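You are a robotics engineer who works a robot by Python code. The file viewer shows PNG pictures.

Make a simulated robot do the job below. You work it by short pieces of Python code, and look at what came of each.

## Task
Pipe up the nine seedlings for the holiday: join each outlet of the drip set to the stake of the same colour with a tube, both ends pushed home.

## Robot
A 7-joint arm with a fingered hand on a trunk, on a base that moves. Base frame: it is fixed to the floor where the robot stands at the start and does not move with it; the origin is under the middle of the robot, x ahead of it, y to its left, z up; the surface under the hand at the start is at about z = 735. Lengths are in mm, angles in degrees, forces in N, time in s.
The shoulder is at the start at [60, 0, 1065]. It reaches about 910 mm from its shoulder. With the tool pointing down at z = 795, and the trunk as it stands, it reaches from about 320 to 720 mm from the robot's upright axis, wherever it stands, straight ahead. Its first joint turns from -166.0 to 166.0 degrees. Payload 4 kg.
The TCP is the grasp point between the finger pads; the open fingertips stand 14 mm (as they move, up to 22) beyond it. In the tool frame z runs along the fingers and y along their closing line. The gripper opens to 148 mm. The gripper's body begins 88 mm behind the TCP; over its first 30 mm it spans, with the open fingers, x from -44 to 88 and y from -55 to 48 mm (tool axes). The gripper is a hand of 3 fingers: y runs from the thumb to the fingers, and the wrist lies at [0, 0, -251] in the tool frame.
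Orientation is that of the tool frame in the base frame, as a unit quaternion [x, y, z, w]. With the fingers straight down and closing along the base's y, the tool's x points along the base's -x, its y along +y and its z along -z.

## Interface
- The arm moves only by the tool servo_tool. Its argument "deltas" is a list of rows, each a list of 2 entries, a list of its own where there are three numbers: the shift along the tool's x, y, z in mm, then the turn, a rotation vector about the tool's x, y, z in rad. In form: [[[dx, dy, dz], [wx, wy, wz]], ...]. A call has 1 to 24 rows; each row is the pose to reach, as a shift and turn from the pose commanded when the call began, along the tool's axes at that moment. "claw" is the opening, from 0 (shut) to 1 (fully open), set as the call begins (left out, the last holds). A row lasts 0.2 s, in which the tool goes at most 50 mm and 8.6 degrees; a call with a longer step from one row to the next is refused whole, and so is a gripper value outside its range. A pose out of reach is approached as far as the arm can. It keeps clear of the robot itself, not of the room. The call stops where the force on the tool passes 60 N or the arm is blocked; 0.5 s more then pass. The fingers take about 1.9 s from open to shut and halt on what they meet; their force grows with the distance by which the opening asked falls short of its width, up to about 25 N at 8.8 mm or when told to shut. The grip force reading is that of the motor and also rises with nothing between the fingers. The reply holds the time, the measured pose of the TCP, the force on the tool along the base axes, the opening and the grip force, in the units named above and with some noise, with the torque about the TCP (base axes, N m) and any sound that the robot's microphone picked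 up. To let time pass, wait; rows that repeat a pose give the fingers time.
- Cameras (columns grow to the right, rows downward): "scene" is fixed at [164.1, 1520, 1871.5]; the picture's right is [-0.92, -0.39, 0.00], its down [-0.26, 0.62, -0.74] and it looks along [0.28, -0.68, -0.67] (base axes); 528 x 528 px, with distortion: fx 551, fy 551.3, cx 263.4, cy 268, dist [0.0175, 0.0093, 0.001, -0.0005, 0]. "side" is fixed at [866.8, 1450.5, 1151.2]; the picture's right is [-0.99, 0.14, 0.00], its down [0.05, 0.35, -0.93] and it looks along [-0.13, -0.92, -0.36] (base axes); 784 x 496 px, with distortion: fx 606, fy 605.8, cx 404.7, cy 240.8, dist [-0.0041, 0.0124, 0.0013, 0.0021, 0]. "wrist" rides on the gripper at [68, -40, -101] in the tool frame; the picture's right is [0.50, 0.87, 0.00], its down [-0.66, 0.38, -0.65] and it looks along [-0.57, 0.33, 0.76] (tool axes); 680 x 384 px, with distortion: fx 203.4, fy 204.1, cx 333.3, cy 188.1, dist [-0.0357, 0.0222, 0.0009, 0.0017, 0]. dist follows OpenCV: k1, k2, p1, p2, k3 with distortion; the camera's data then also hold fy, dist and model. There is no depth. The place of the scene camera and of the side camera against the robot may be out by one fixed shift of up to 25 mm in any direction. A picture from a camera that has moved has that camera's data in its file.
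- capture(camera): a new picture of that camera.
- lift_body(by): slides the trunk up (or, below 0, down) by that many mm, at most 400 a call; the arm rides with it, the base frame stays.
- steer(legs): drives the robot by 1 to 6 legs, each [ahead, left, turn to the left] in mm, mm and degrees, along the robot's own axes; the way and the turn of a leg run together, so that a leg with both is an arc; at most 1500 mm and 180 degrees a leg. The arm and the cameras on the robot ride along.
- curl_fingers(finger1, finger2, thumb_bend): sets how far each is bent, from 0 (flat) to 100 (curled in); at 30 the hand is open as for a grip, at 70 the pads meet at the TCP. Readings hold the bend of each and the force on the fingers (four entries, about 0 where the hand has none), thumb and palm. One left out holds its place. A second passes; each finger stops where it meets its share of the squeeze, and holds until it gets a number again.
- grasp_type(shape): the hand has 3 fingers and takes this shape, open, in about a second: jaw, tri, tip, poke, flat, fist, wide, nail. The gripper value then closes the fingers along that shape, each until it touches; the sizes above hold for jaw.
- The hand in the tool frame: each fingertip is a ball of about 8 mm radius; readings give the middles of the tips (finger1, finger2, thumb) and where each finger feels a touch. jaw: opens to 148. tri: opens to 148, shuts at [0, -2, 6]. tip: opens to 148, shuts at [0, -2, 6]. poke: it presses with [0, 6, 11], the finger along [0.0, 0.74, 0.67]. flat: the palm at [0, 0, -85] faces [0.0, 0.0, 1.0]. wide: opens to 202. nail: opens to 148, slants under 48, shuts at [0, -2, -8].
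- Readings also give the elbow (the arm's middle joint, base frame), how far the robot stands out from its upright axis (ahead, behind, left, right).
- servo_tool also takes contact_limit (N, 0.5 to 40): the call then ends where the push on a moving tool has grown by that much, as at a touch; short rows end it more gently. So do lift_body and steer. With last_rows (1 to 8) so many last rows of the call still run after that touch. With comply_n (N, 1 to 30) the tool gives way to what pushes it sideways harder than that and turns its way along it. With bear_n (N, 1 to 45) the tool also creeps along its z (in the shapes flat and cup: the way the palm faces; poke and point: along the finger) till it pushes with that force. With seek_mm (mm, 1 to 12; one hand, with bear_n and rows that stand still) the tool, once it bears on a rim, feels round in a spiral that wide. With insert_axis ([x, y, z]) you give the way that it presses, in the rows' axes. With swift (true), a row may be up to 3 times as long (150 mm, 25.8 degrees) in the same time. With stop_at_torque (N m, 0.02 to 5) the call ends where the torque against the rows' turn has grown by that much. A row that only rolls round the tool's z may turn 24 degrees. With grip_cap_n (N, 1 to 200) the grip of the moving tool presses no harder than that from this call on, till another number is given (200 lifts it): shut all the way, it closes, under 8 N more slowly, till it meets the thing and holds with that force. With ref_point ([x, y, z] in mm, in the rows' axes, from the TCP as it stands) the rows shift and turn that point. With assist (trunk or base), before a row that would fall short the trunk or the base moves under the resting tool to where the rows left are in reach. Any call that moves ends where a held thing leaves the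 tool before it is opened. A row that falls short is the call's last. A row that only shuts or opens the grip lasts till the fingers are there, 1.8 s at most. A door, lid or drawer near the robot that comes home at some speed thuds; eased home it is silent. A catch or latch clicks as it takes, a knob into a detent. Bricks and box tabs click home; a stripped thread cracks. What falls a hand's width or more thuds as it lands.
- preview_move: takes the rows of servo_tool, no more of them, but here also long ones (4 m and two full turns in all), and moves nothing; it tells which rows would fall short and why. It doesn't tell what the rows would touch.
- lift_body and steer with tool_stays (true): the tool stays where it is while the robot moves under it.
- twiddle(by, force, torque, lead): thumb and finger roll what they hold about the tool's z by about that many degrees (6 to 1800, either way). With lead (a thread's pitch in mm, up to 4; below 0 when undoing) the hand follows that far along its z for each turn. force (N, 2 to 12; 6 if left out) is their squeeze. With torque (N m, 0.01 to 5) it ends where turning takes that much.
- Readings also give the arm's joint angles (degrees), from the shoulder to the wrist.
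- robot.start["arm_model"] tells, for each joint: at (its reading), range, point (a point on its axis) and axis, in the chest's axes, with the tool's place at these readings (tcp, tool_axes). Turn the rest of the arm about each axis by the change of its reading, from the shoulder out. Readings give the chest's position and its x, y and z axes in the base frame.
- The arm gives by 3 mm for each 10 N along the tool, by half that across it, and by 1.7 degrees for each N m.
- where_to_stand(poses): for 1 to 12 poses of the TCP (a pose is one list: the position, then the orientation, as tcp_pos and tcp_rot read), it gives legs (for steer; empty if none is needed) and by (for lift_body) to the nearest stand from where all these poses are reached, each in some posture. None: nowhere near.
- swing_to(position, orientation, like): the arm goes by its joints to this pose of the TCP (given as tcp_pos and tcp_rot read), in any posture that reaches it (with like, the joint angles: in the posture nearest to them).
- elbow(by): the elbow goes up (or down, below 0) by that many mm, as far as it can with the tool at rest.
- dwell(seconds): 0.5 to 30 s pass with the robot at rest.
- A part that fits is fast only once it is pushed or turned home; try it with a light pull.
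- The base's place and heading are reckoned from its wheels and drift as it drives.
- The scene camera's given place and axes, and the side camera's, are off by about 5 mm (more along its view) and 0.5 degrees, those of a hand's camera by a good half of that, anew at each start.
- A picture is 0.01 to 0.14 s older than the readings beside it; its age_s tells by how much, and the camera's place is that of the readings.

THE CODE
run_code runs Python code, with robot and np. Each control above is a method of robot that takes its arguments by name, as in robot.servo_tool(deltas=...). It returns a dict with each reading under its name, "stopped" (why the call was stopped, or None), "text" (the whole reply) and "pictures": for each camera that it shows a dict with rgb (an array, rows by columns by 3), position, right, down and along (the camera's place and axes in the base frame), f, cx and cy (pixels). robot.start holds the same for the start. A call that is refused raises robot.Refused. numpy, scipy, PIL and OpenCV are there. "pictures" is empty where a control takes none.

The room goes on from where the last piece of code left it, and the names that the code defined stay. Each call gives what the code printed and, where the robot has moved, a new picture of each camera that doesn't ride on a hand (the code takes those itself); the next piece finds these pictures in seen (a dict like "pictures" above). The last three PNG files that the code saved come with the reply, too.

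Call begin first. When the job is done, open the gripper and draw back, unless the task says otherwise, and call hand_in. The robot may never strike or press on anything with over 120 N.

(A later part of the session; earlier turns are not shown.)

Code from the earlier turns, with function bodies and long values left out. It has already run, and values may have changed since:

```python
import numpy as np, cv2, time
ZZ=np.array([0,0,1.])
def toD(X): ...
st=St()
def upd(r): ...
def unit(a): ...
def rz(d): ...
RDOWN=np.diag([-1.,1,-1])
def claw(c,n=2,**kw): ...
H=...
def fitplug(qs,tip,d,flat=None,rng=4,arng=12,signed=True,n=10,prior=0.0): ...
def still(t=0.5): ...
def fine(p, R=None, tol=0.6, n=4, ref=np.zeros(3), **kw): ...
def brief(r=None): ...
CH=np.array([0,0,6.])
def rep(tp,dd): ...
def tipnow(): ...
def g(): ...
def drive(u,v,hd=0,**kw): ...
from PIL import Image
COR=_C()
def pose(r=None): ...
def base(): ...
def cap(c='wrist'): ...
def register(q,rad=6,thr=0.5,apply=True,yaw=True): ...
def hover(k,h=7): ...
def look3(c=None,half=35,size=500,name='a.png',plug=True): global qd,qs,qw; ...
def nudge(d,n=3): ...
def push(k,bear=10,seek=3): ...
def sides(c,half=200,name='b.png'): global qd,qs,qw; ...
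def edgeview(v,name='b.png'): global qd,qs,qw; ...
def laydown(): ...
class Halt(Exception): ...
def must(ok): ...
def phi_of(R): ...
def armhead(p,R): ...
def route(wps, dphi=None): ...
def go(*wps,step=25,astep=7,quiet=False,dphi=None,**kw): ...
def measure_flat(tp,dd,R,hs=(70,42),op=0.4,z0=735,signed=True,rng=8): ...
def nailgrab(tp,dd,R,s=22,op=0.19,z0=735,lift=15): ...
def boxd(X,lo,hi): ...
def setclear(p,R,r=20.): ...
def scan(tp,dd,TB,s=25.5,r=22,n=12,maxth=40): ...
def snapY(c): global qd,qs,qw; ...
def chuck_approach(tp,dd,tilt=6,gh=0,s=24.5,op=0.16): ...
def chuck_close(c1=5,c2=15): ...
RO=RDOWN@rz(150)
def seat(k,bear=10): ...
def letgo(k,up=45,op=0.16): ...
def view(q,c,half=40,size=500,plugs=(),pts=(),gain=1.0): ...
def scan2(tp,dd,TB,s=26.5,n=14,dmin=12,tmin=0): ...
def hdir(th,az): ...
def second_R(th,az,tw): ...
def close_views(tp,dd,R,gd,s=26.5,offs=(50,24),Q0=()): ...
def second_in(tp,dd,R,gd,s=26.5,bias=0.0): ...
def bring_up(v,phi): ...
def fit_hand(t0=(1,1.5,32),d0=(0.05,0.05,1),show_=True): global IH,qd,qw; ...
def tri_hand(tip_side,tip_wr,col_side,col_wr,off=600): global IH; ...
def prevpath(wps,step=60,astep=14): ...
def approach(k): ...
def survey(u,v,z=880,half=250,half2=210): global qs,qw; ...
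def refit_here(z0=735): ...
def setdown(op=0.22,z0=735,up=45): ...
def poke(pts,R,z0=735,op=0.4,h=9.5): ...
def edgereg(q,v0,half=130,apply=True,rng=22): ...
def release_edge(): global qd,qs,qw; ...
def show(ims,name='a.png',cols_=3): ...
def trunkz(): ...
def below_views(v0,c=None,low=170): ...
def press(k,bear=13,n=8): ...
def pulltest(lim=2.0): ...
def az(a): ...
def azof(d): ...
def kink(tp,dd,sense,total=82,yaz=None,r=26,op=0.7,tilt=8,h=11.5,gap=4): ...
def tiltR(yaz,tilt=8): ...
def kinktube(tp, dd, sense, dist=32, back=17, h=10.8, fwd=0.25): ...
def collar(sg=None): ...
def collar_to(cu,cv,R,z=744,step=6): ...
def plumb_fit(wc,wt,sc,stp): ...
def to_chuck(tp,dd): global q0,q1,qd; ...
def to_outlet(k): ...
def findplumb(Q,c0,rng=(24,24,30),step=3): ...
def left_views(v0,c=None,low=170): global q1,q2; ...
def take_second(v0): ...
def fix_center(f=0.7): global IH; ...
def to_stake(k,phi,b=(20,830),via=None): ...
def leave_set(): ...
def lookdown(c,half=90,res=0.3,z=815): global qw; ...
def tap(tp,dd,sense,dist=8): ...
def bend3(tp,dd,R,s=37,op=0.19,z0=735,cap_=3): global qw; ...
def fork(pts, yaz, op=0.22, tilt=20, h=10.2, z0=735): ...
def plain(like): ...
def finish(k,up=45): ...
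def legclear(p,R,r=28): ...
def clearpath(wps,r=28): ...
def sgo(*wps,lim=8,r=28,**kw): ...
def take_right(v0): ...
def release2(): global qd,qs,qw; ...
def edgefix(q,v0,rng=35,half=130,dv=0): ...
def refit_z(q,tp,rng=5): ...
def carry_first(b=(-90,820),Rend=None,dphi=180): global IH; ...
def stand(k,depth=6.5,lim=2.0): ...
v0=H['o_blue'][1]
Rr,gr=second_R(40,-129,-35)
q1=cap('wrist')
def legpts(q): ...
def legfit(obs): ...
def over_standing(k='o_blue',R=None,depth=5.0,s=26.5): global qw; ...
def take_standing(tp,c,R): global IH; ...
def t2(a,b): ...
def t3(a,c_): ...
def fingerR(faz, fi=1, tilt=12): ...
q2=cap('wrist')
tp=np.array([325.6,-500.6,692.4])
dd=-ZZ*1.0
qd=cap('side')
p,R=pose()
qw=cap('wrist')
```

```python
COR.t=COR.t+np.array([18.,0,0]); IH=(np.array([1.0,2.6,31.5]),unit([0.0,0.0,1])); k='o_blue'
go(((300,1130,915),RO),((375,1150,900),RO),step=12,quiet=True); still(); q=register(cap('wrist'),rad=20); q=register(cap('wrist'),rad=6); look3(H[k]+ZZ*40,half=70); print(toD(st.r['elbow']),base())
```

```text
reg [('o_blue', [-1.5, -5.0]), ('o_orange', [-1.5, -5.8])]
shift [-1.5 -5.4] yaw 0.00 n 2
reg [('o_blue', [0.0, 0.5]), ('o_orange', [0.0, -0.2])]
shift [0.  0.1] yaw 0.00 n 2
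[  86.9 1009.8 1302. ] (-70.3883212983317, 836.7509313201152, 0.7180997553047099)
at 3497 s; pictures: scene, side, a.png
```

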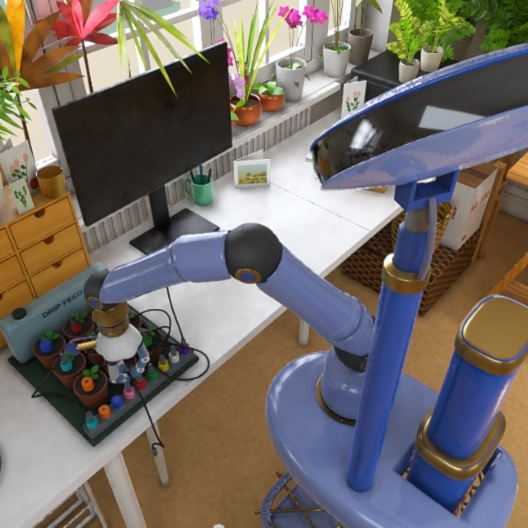

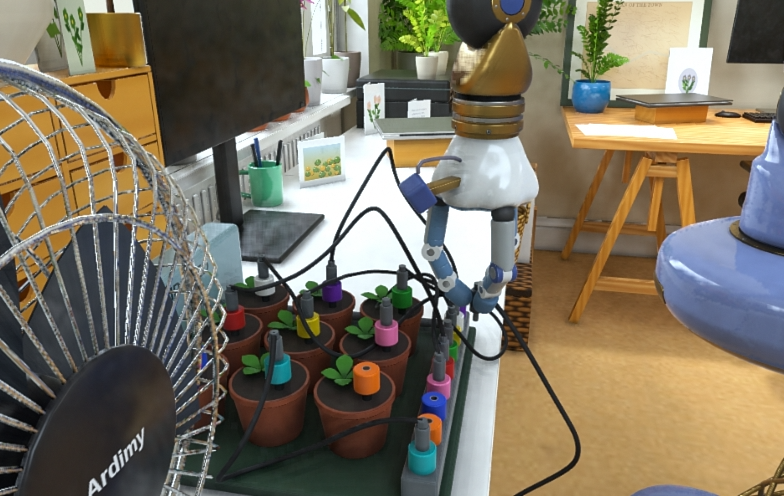

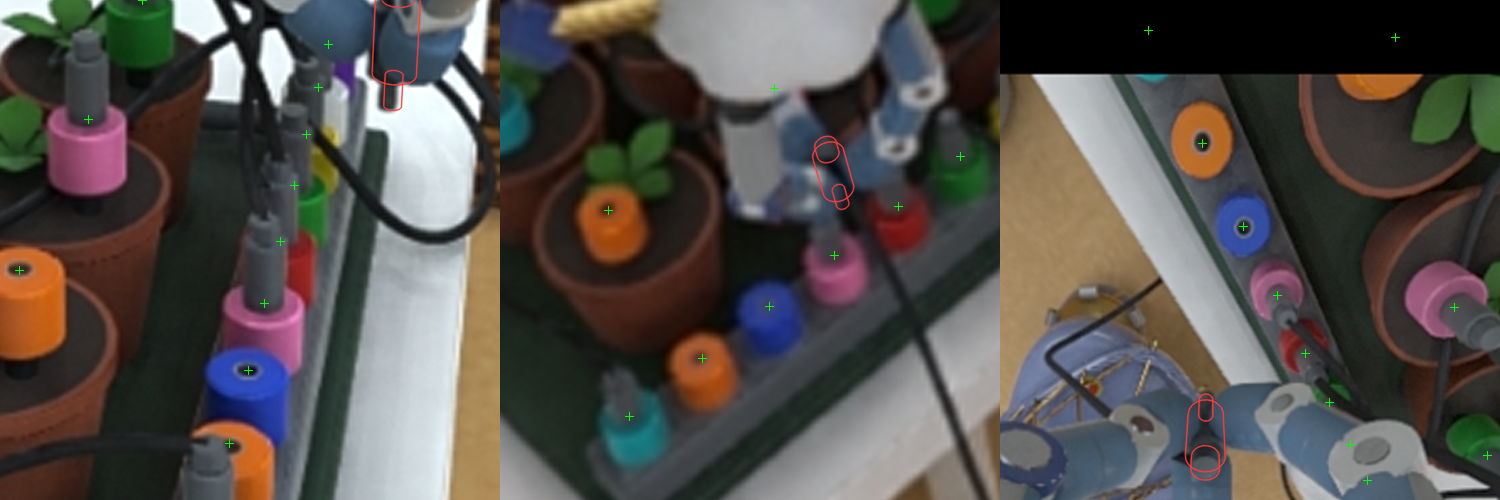

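```python
p,R=pose(); go((H[k]+ZZ*50-R@IH[0],R),step=8,quiet=True); approach(k); register(cap('wrist'),rad=4); hover(k,h=4); look3(half=28)
```

```text
reg [('o_blue', [3.0, 0.5]), ('o_orange', [2.8, -0.5]), ('s_orange', [2.5, 0.8])]
shift [2.7 0.3] yaw 0.11 n 3
hover err [0.1 0.4 0. ]
w 9.5 [[9.9, 5.9, 4.9], [-9.5, 6.1, 4.8], [-0.2, -10.0, 5.4]] [13.4, 14.0] 12.3
reg [('o_orange', [-0.5, -0.5]), ('s_orange', [-0.8, 0.5])]
shift [-0.7  0.2] yaw 0.11 n 2
hover err [ 0.2 -0.3 -0. ]
at 3509 s; pictures: scene, side, a.png
```

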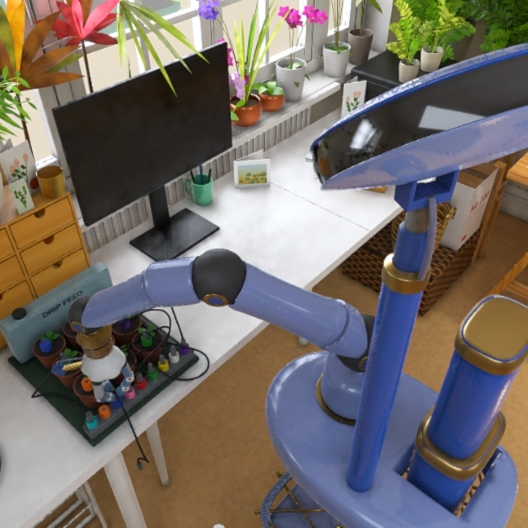

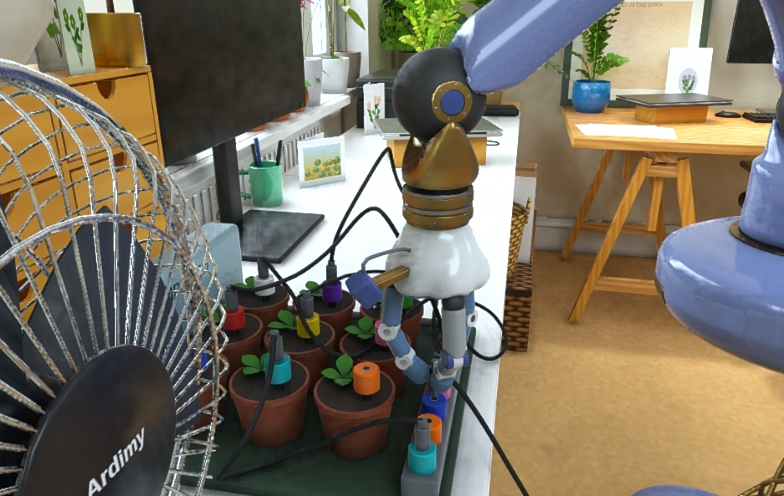

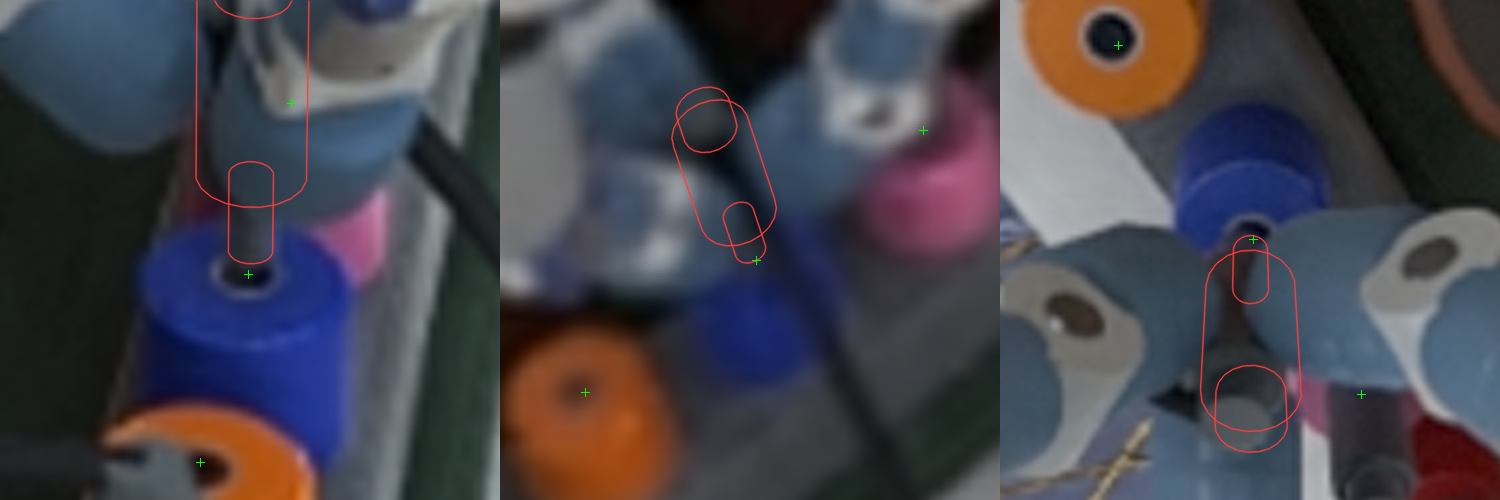

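```python
stand(k,depth=3.5,lim=3)
for i in range(7):
    F=toD(st.r.get('mean force',st.r['contact_force'])); t_=tipnow()-H[k]
    if t_[2]<-4.3 or F[2]>6.0: break
    nudge((np.clip(F[0]*0.3,-0.5,0.5),np.clip(F[1]*0.3,-0.5,0.5),-0.9),n=3); F=toD(st.r.get('mean force',st.r['contact_force'])); print(tipnow()-H[k],F,st.r.get('heard'))
look3(half=28); g()
```

```text
tip rel [-0.1  0.4  0.7] stopped in row 10: the force on the tool changed by as much as was asked; the commanded pose now lies on the row's line, as far along as the tool got [ 0.6 -0.4  0.9] None
[-0.1  1.7  0.8] [0.2 0.2 1.2]
w 9.6 [[9.9, 5.9, 4.9], [-11.4, 5.6, 4.8], [-0.2, -10.0, 5.4]] [14.0, 14.5] 12.8
nudged [ 0.2 -0.  -0.2]
[0.1 1.7 0.6] [-0.5 -0.3  2.9] None
nudged [0. 0. 0.]
[0.1 1.7 0.6] [ 0.3 -0.3  2.8] None
nudged [ 0.1  0.  -0.2]
[0.2 1.7 0.4] [-0.2 -0.3  5.3] None
nudged [-1.1 -1.8 -0.3]
[-0.9 -0.   0.1] [-0.6 -0.1  7.6] None
w 10.0 [[9.9, 5.9, 4.9], [-11.4, 5.6, 4.8], [-0.2, -10.0, 5.4]] [14.5, 15.6] 14.6
at 3516 s; pictures: scene, side, a.png
```

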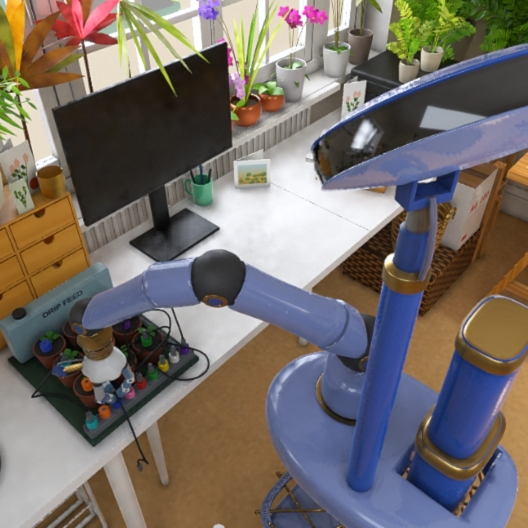

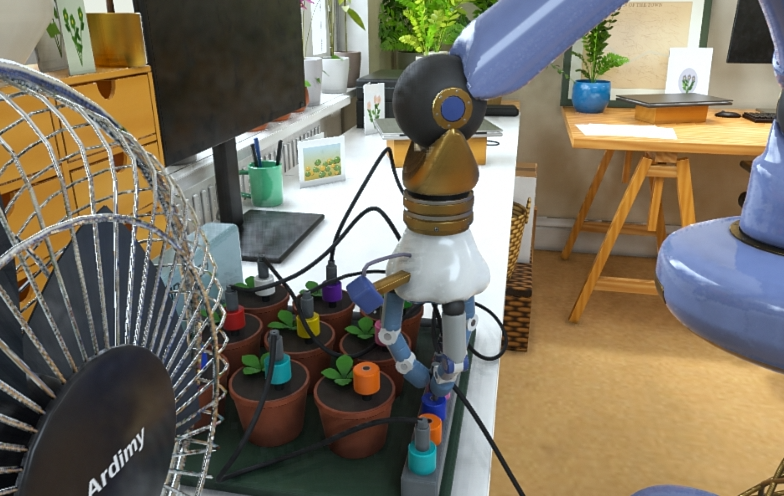

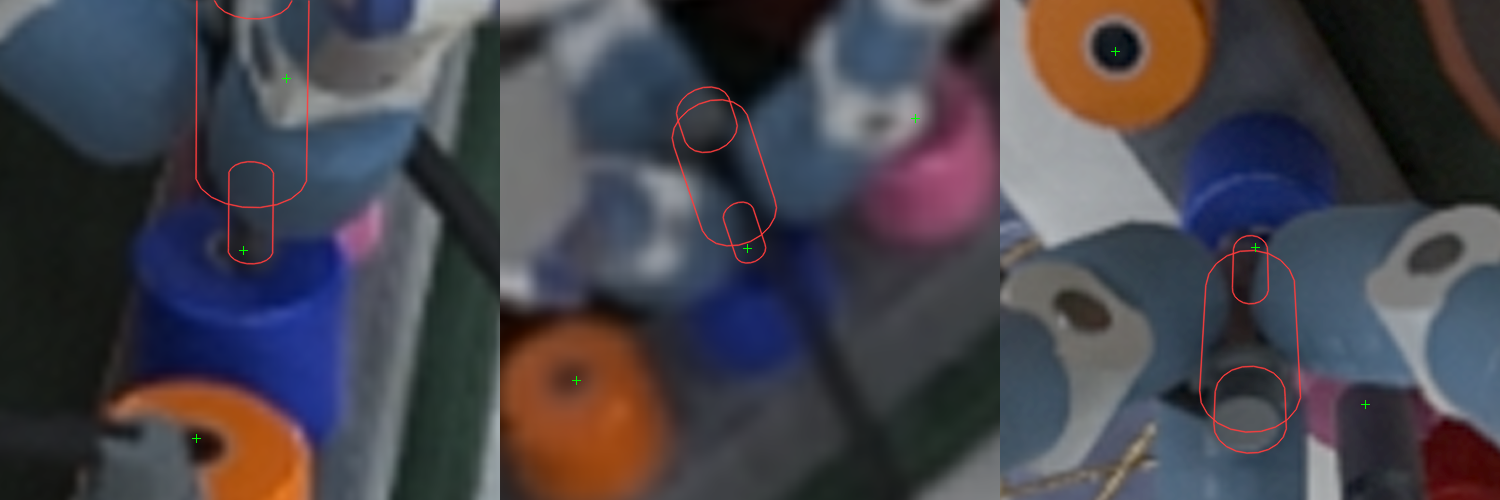

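```python
p,Rs=pose(); nudge((0,0,5)); IH=(IH[0]+Rs.T@np.array([-1.0,0.7,0]),IH[1]); print(fine(H[k]+np.array([0.0,0,3.0]),Rs,ref=IH[0],tol=0.4,n=6)); look3(half=22,name='b.png')
stand(k,depth=3.5,lim=3); look3(half=22)
```

```text
nudged [-0.2  0.8  1. ]
[-0.5  0.6 -0.7]
tip rel [ 0.9  0.5 -1.7] stopped in row 6: the force on the tool changed by as much as was asked; the commanded pose now lies on the row's line, as far along as the tool got [-0.7  0.1  0.7] None
[ 0.8  0.5 -1.7] [-0.1 -0.1  0.7]
w 10.0 [[9.9, 5.9, 4.9], [-11.4, 5.6, 4.8], [-0.2, -10.0, 5.4]] [14.5, 15.0] 13.3
at 3525 s; pictures: scene, side, b.png, a.png
```

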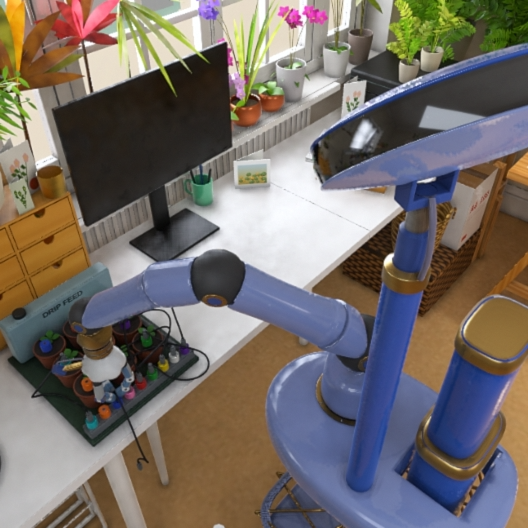

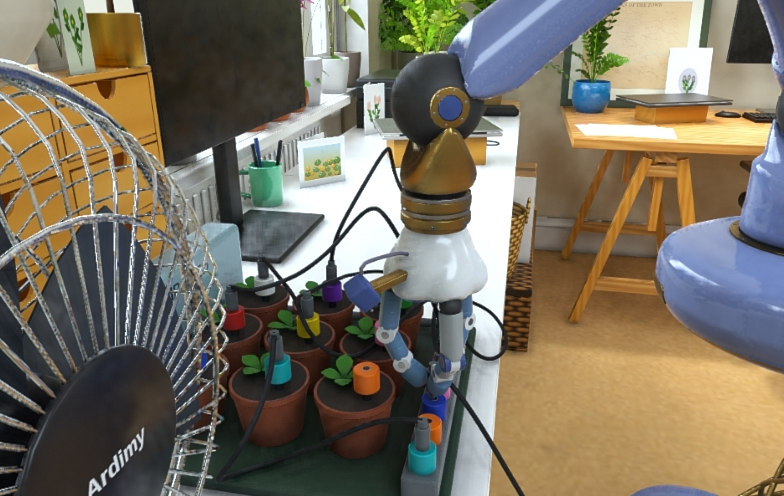

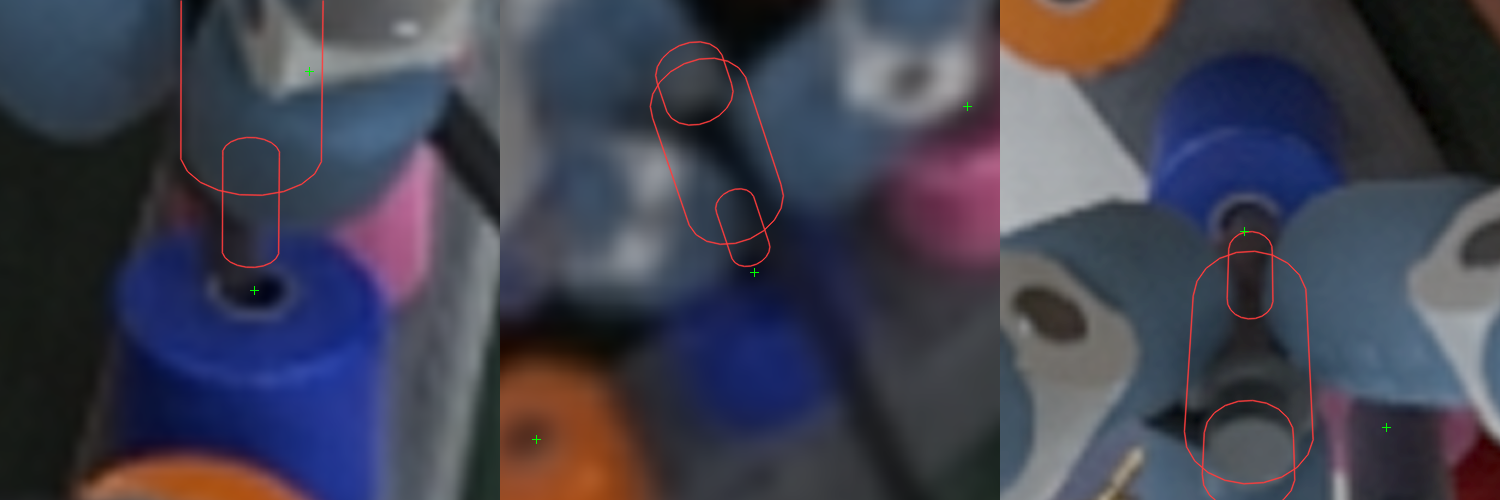

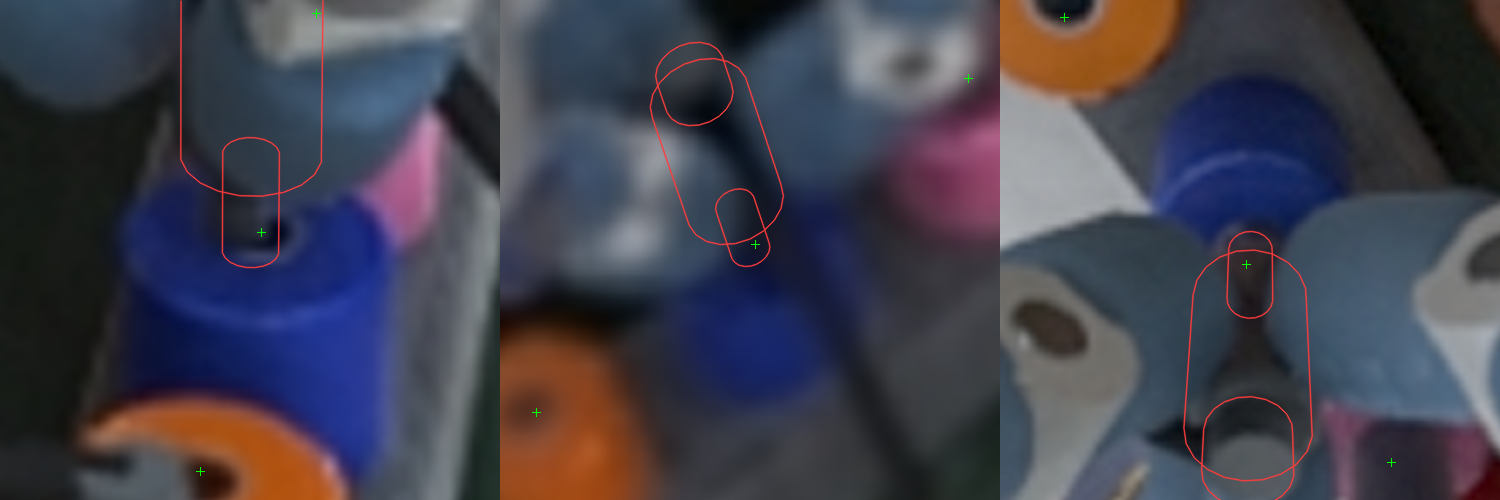

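```python
nudge((-1.6,-1.2,0.3)); print(tipnow()-H[k],toD(st.r['mean force'])); look3(half=22,name='b.png')
stand(k,depth=4.5,lim=3); look3(half=22)
```

```text
nudged [-2.1 -1.3  2.3]
[-1.1 -0.8  0.6] [-0.1  0.1 -0.3]
tip rel [-0.8  0.4 -2.4] stopped in row 8: the force on the tool changed by as much as was asked; the commanded pose now lies on the row's line, as far along as the tool got [-0.1  0.4 -0.3] None
[-0.8  0.4 -2.4] [-0.  -0.4 -0.5]
w 10.0 [[9.9, 5.9, 4.9], [-11.4, 5.6, 4.8], [-0.2, -10.0, 5.4]] [14.2, 15.0] 13.1
at 3529 s; pictures: scene, side, b.png, a.png
```

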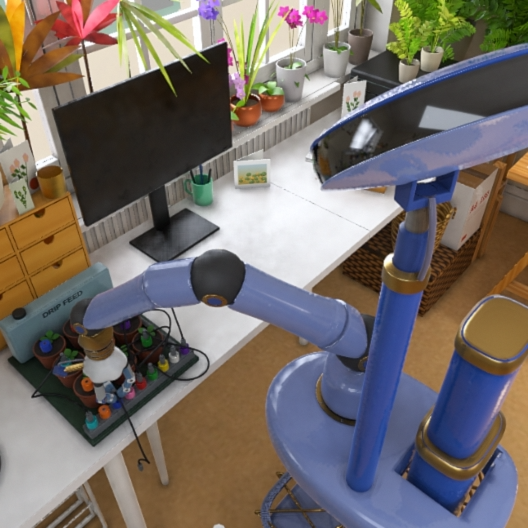

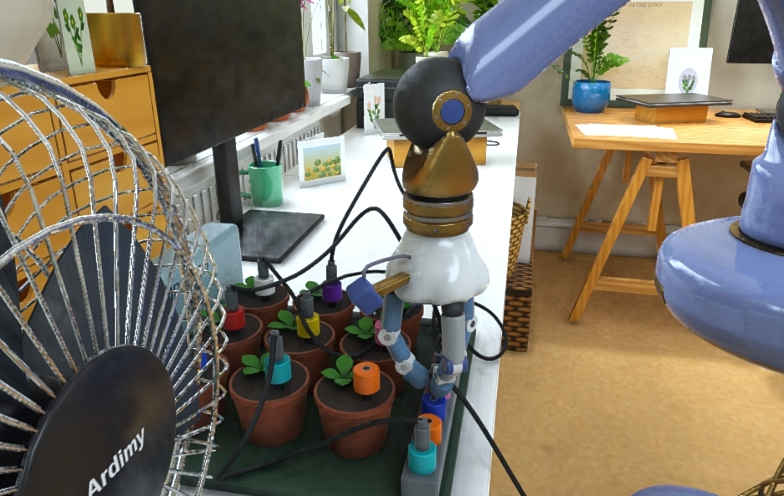

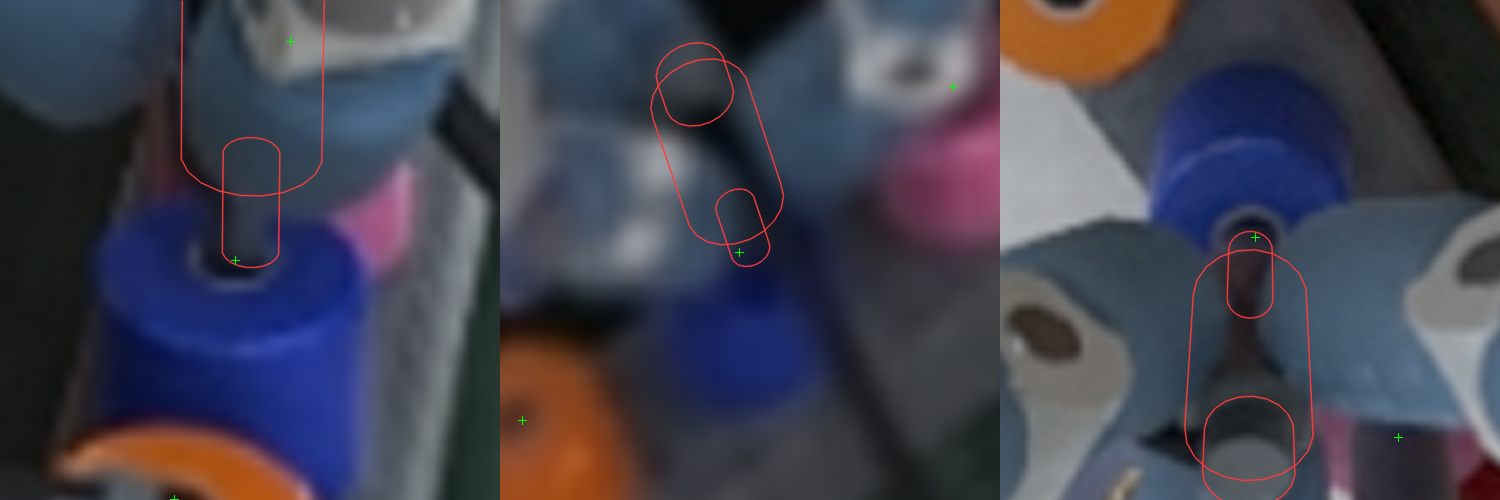

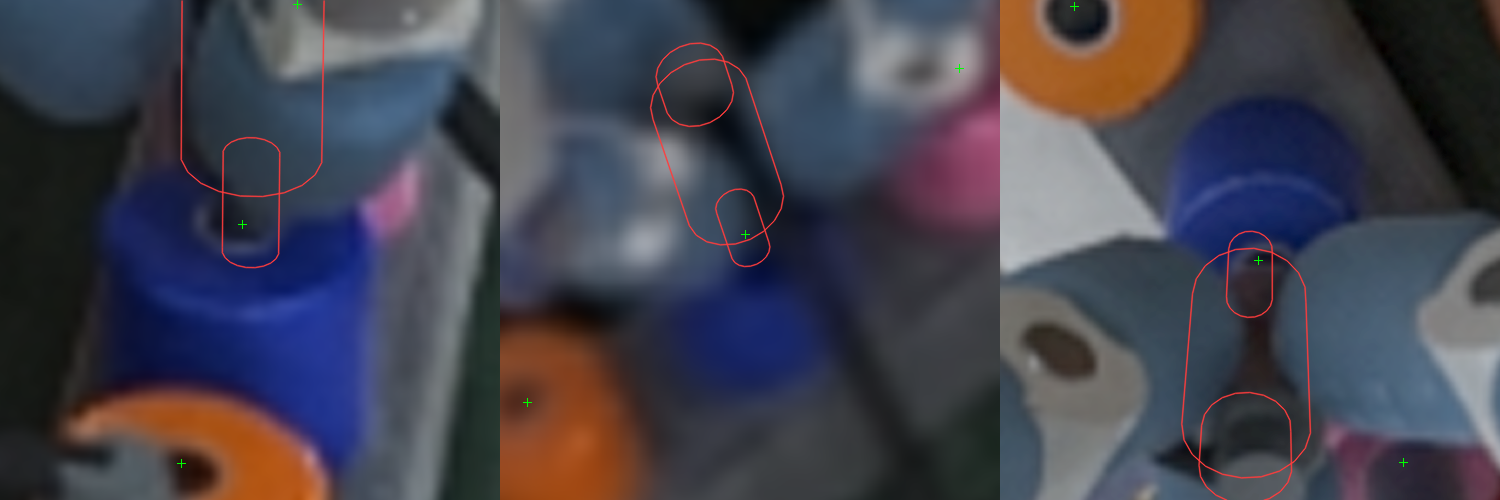

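```python
for i in range(7):
    F=toD(st.r.get('mean force',st.r['contact_force'])); t_=tipnow()-H[k]
    if t_[2]<-5.0 or F[2]>5.8: break
    nudge((np.clip(F[0]*0.3,-0.5,0.5),np.clip(F[1]*0.3,-0.5,0.5),-0.8),n=3); F=toD(st.r.get('mean force',st.r['contact_force'])); print(tipnow()-H[k],F,st.r.get('heard'))
if tipnow()[2]-H[k][2]<-3.6:
    nudge((0,0,1.0)); claw(0.16,n=3,grip_cap_n=200); still(1.0); Ptmp,Rtmp=pose()
    go((Ptmp+ZZ*45,Rtmp),step=8,quiet=True)
look3(H[k]+ZZ*15,plug=False)
```

```text
nudged [-0.   0.1  0. ]
[-0.9  0.5 -2.4] [ 0.  -0.4  0.6] None
nudged [ 0.   0.  -0.2]
[-0.9  0.5 -2.6] [-0.5 -0.8  2.7] None
nudged [ 0.5 -2.2 -2. ]
[-0.4 -1.7 -4.6] [0.  0.7 3. ] None
nudged [-0.5 -0.3  0.5]
[-0.9 -2.  -4.1] [-0.2  0.4  4.5] None
nudged [-0.4 -0.2 -0.3]
[-1.2 -2.1 -4.4] [0.2 0.3 5.2] None
nudged [ 0.2  0.3 -0.1]
[-0.9 -1.8 -4.5] [0.2 0.3 4.9] None
nudged [ 0.4  0.7 -1.3]
[-0.6 -1.1 -5.8] [-0.6 -0.5  6.2] None
nudged [0.1 0.1 0.2]
at 3539 s; pictures: scene, side, a.png
```

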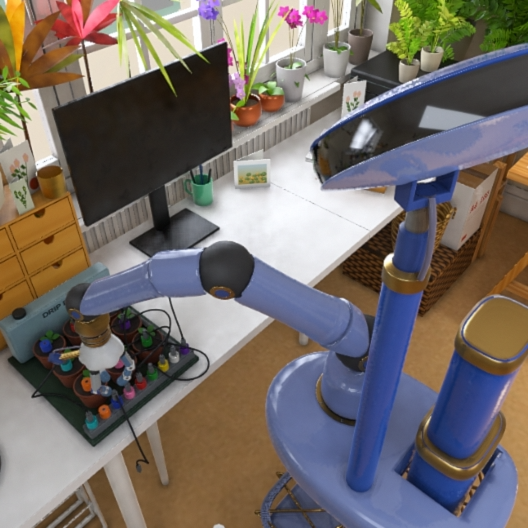

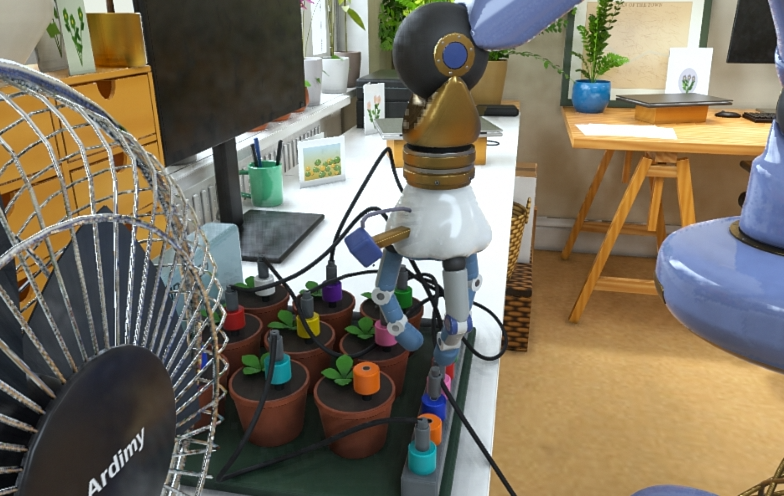

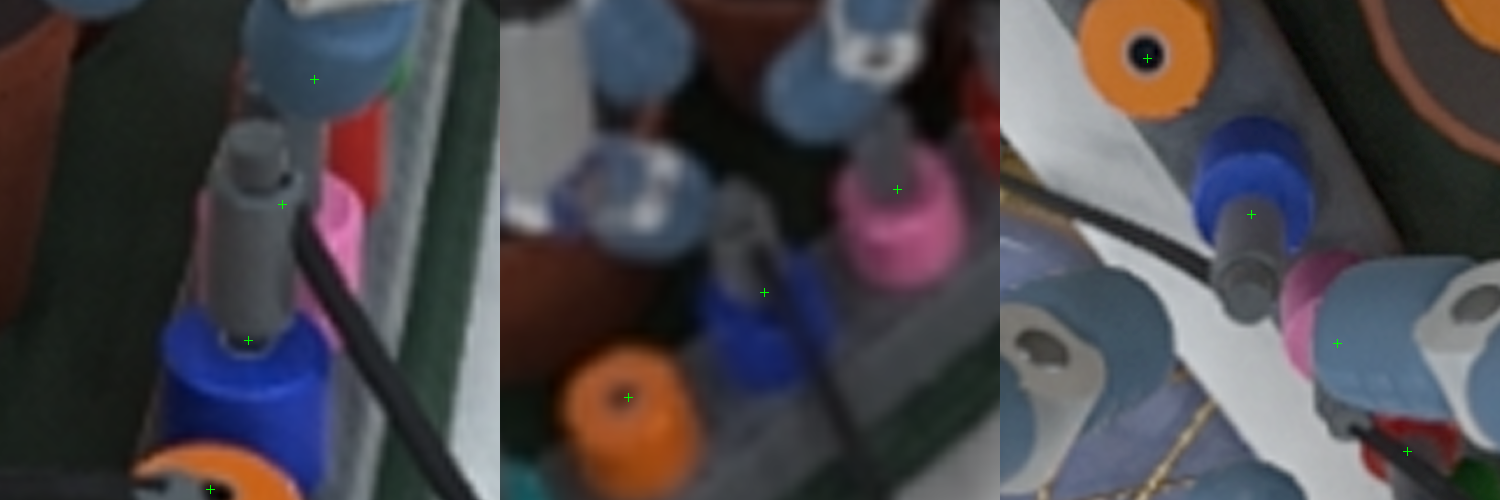

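```python
def fetch_blue_views():
    global q1,q2,Rr,gr,tp,dd,v0
    p,R=pose(); go(((p[0]-5,p[1],1010),R),step=15,quiet=True); claw(0.32,n=2)
    v0=H['o_blue'][1]
    go(((290,1030,1030),RDOWN@rz(27)),dphi=-123,step=20,astep=8); 
    try: plain([10,10,15,115,0,60,-40])
    except robot.Refused as e: print('refused',e)
    go(((290,v0-115,1020),RDOWN@rz(-40)),step=20,astep=8,quiet=True)
    drive(-140,745,tool_stays=True)
    go(((268,v0-125,1010),RDOWN@rz(-60)),step=20); still()
    Rr,gr=second_R(40,-129,-35); c=np.array([406,v0-4,492.])
    upd(robot.lift_body(by=-200)); brief()
    R1,_=second_R(40,-129,-15)
    sgo(((268,v0-125,660),RDOWN@rz(-70)),((275,v0-100,570),R1),(c+[-75,-60,0],R1),step=15,astep=5); still(0.7); q1=cap('wrist')
    print('elbow',toD(st.r['elbow']))
    sgo((c-gr*65,Rr),step=10,astep=4,quiet=True); still(0.7); q2=cap('wrist'); print(st.r['joint angles'])
    res=findplumb([q1,q2],c-ZZ*27,rng=(15,18,15)); print(res)
    tp=res[0][1]; tp,dd,s_=fitplug([q1,q2],tp,-ZZ,signed=False,rng=3,arng=5,prior=0.08); print(tp,dd,s_)
    show([view(q,tp-dd*19,70,650,gain=1.6,plugs=[(tp,dd)],pts=legpts(q)) for q in (q1,q2)],'a.png')
LEG=(404.,1224.,24.); fetch_blue_views()
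```

```text
t 3546.8 p [ 287.3 1029.4 1030.4] F [ 0.2 -0.3 -0.6] w 47.4 0.1 J [-41, 1, -9, 112, 0, 67, -30] []
t 3548.1 p [ 286.3 1029.8 1029.6] F [-0.3  0.1  0.5] w 47.4 0.0 J [-41, 1, -9, 112, 0, 67, -30] []
elbow [   1.3  858.5 1371.6]
base [-138.9  745.3    0.7] t 3553.5 p [ 293.1 1056.5 1021.2] F [0.2 0.2 0.3] w 47.4 0.0 J [-41, 23, -3, 84, 2, 73, -91] []
t 3554.5 p [ 268.6 1043.7 1010.2] F [ 1.6  0.9 -0.8] w 47.4 0.0 J [-39, 19, 1, 93, -1, 68, -109] []
t 3558.0 p [ 266.9 1044.3  809.9] F [-0.3 -1.   0.3] w 47.4 0.1 J [-40, 19, 1, 93, 0, 68, -109] []
t 3564.3 p [ 329.2 1106.9  491.4] F [ 0.  -0.1  0.3] w 47.4 0.1 J [-36, 56, 2, 115, -15, -30, -133] []
elbow [136.  929.1 998.5]
[-30.7, 65.0, 0.3, 96.6, -32.6, -23.1, -139.7]
[(2.59, array([ 406., 1172.,  465.])), (2.58, array([ 406., 1169.,  465.])), (2.5, array([ 406., 1169.,  468.])), (2.23, array([ 406., 1172.,  468.]))]
[ 405.8 1170.3  466. ] [-0. -0. -1.] 1.8654615838338233
at 3568 s; pictures: scene, side, a.png
```

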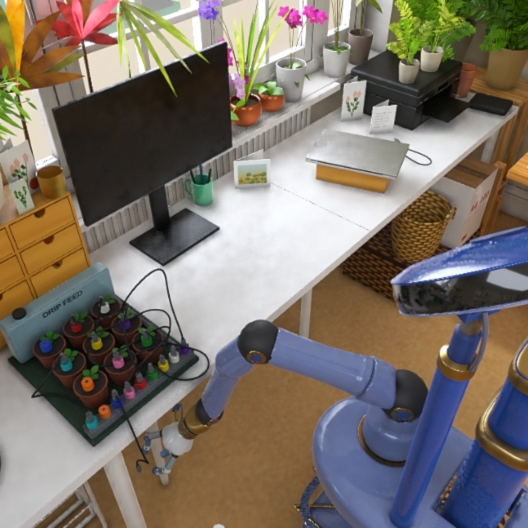

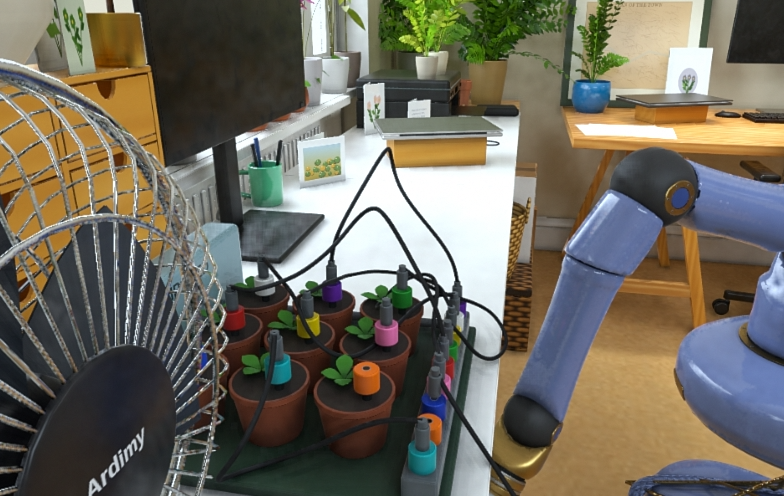

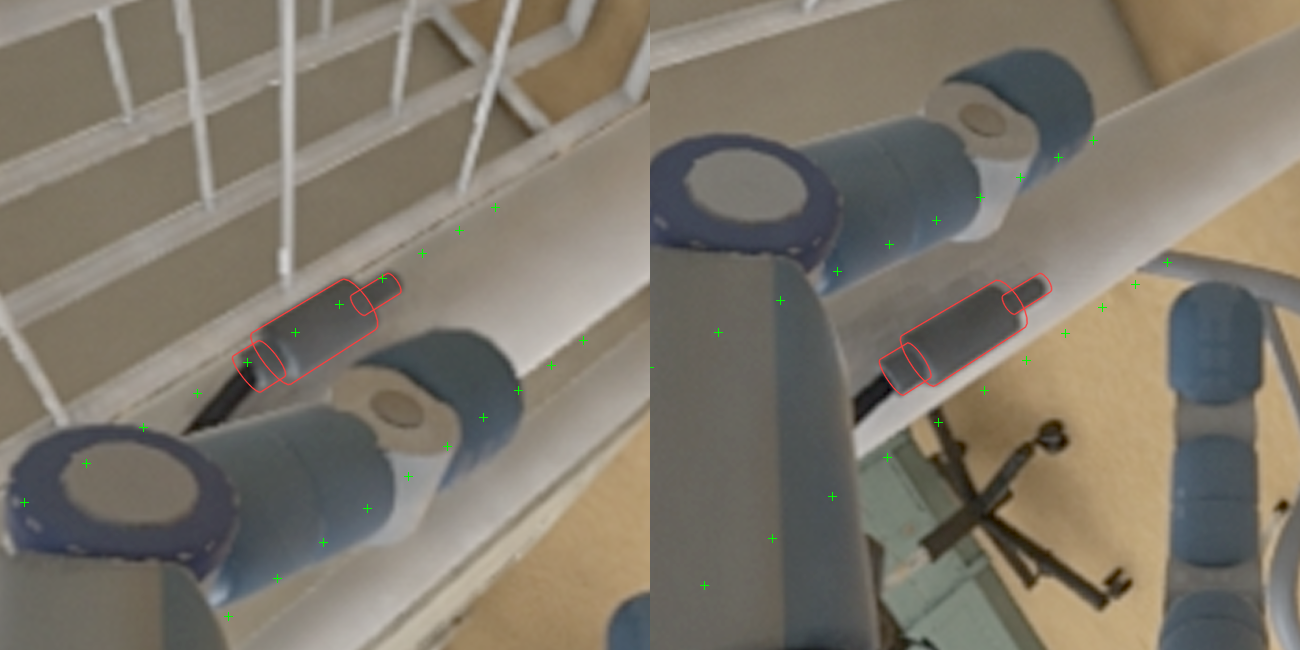

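```python
tp,dd,Q=close_views(tp,dd,Rr,gr,s=27.5,Q0=[q1,q2],offs=(45,24)); brief()
if np.linalg.norm(tp-np.array([406,1171,465.5]))<5:
    dd=-ZZ*1.0; second_in(tp,dd,Rr,gr,s=27.3); brief()
```

```text
[ 405.9 1170.6  465.8] [-0.01, 0.01, -1.0] 1.99 shift [ 0.   0.3 -0.2]
[ 405.5 1171.5  465.7] [-0.01, 0.03, -1.0] 2.01 shift [-0.4  0.9 -0.1]
t 3571.0 p [ 404.8 1146.3  483.8] F [ 0.2 -0.1  0.2] w 47.4 0.0 J [-35, 62, 0, 96, -29, -19, -138] []
err [ 0.1 -0.6 -2.1]
tip in tool [ 8.4 17.3 28.2] dir [0.27, 0.58, 0.77] theta 40 axis at z=6: [0.6 0.3 6. ] s=29.0
t 3577.0 p [ 403.  1169.1  499.7] F [-0.3 -0.   0.2] w 29.0 0.1 J [-36, 61, 1, 93, -30, -16, -137] []
at 3577 s; pictures: scene, side, a.png
```

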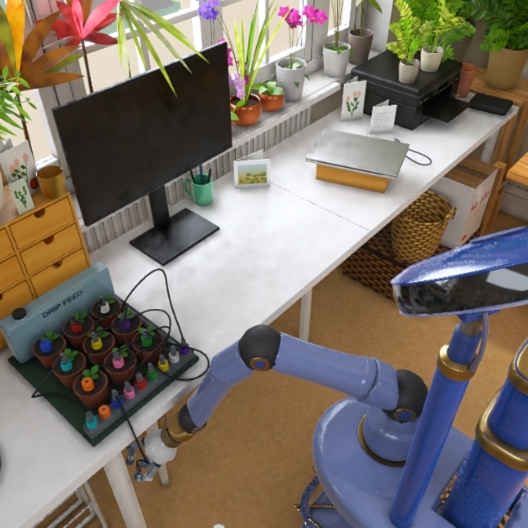

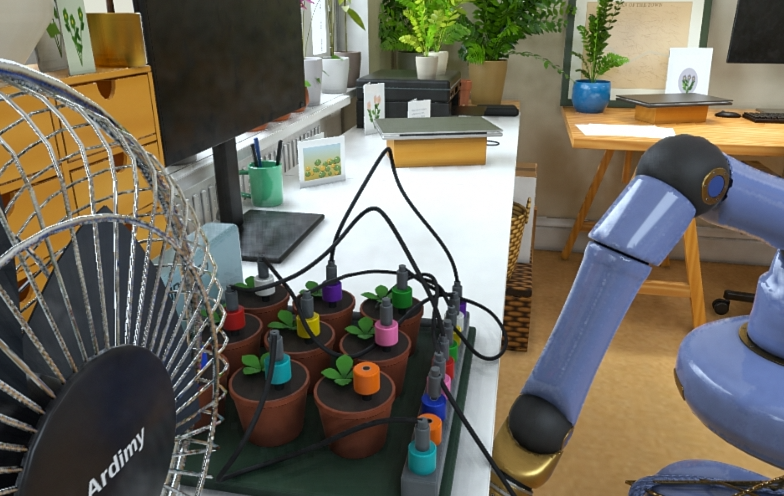

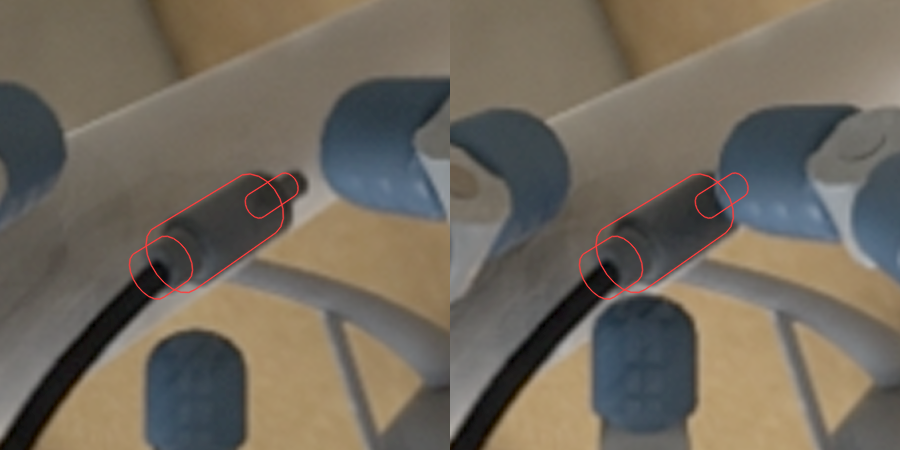

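```python
tp=tp-ZZ*1.8; print(fine(tp+ZZ*27.0,Rr,ref=CH,tol=0.7,n=4)); still(0.5); rep(tp,dd); qb=cap('wrist'); show([view(qb,tp-dd*19,40,450,plugs=[(tp,dd)],gain=1.5)],'a.png')
```

```text
[ 1.  -0.1 -0.7]
tip in tool [ 8.4 15.2 27.8] dir [0.28, 0.57, 0.77] theta 40 axis at z=6: [ 0.6 -1.   6. ] s=28.2
at 3580 s; pictures: scene, side, a.png
```

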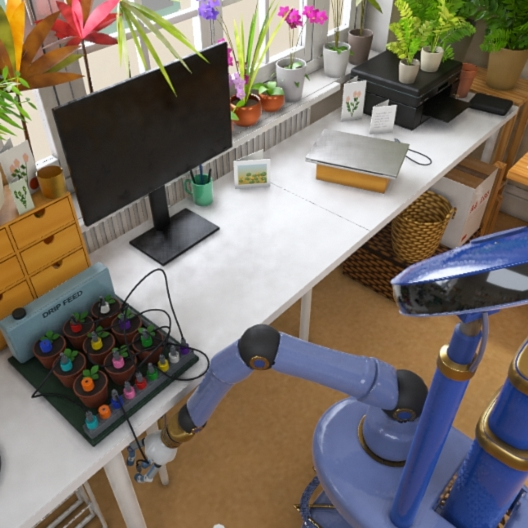

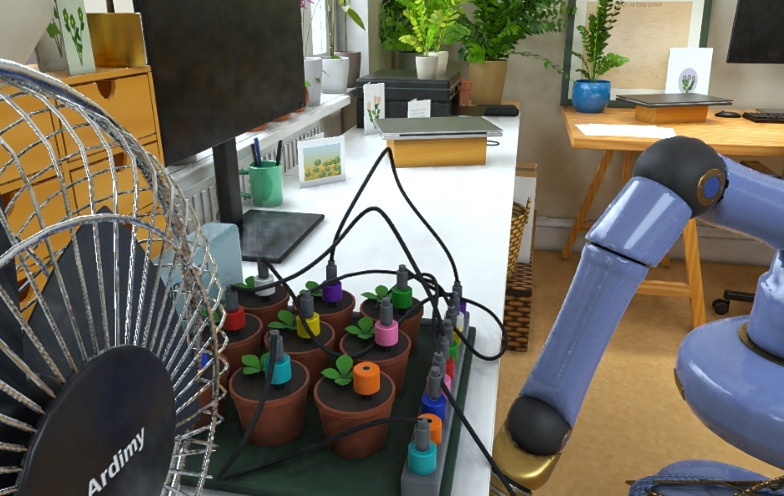

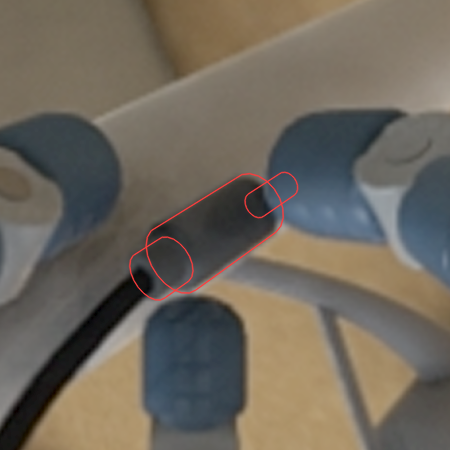

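```python
def take_blue():
    chuck_close(3,10); q=cap('wrist'); p,R=pose()
    Image.fromarray(view(q,p+R@np.array([0,0,10.]),35,500,gain=1.6)).save('b.png')
    if st.r['gripper_width']>6:
        sgo(((385,v0-30,505),R),((310,v0-55,525),R),((270,v0-60,575),R),((265,v0-50,660),RDOWN@rz(-65)),((262,v0-20,780),RDOWN@rz(-30)),((285,v0+10,880),RDOWN@rz(27)),step=12,astep=5,r=15); g(); fit_hand((0,2,33),(0.06,0.05,1))
take_blue()
```

```text
w 8.5 [[11.8, 5.9, 5.6], [-8.5, 4.8, 5.9], [0.3, -10.7, 5.8]] [2.6, 2.6] 2.0
w 7.7 [[11.2, 5.1, 4.9], [-8.5, 4.8, 5.9], [0.0, -9.8, 5.5]] [8.3, 8.3] 7.5
[[7.8, 3.3, 5.0], [-5.4, 3.1, 4.8], [-0.7, -5.3, 4.1]]
t 3594.3 p [ 284.3 1181.5  878.2] F [ 0.5  0.5 -0.4] w 7.6 10.3 J [-61, 43, -28, 45, 19, 96, -21] ['touch: [[7.3, 4.0, 5.9], [-3.7, 3.6, 5.5], [0.3, -4.6, 4.1]]']
w 7.6 [[11.2, 5.1, 4.9], [-9.0, 3.9, 6.1], [0.0, -9.8, 5.5]] [8.4, 9.1] 7.5
at 3595 s; pictures: scene, side, b.png, a.png
```

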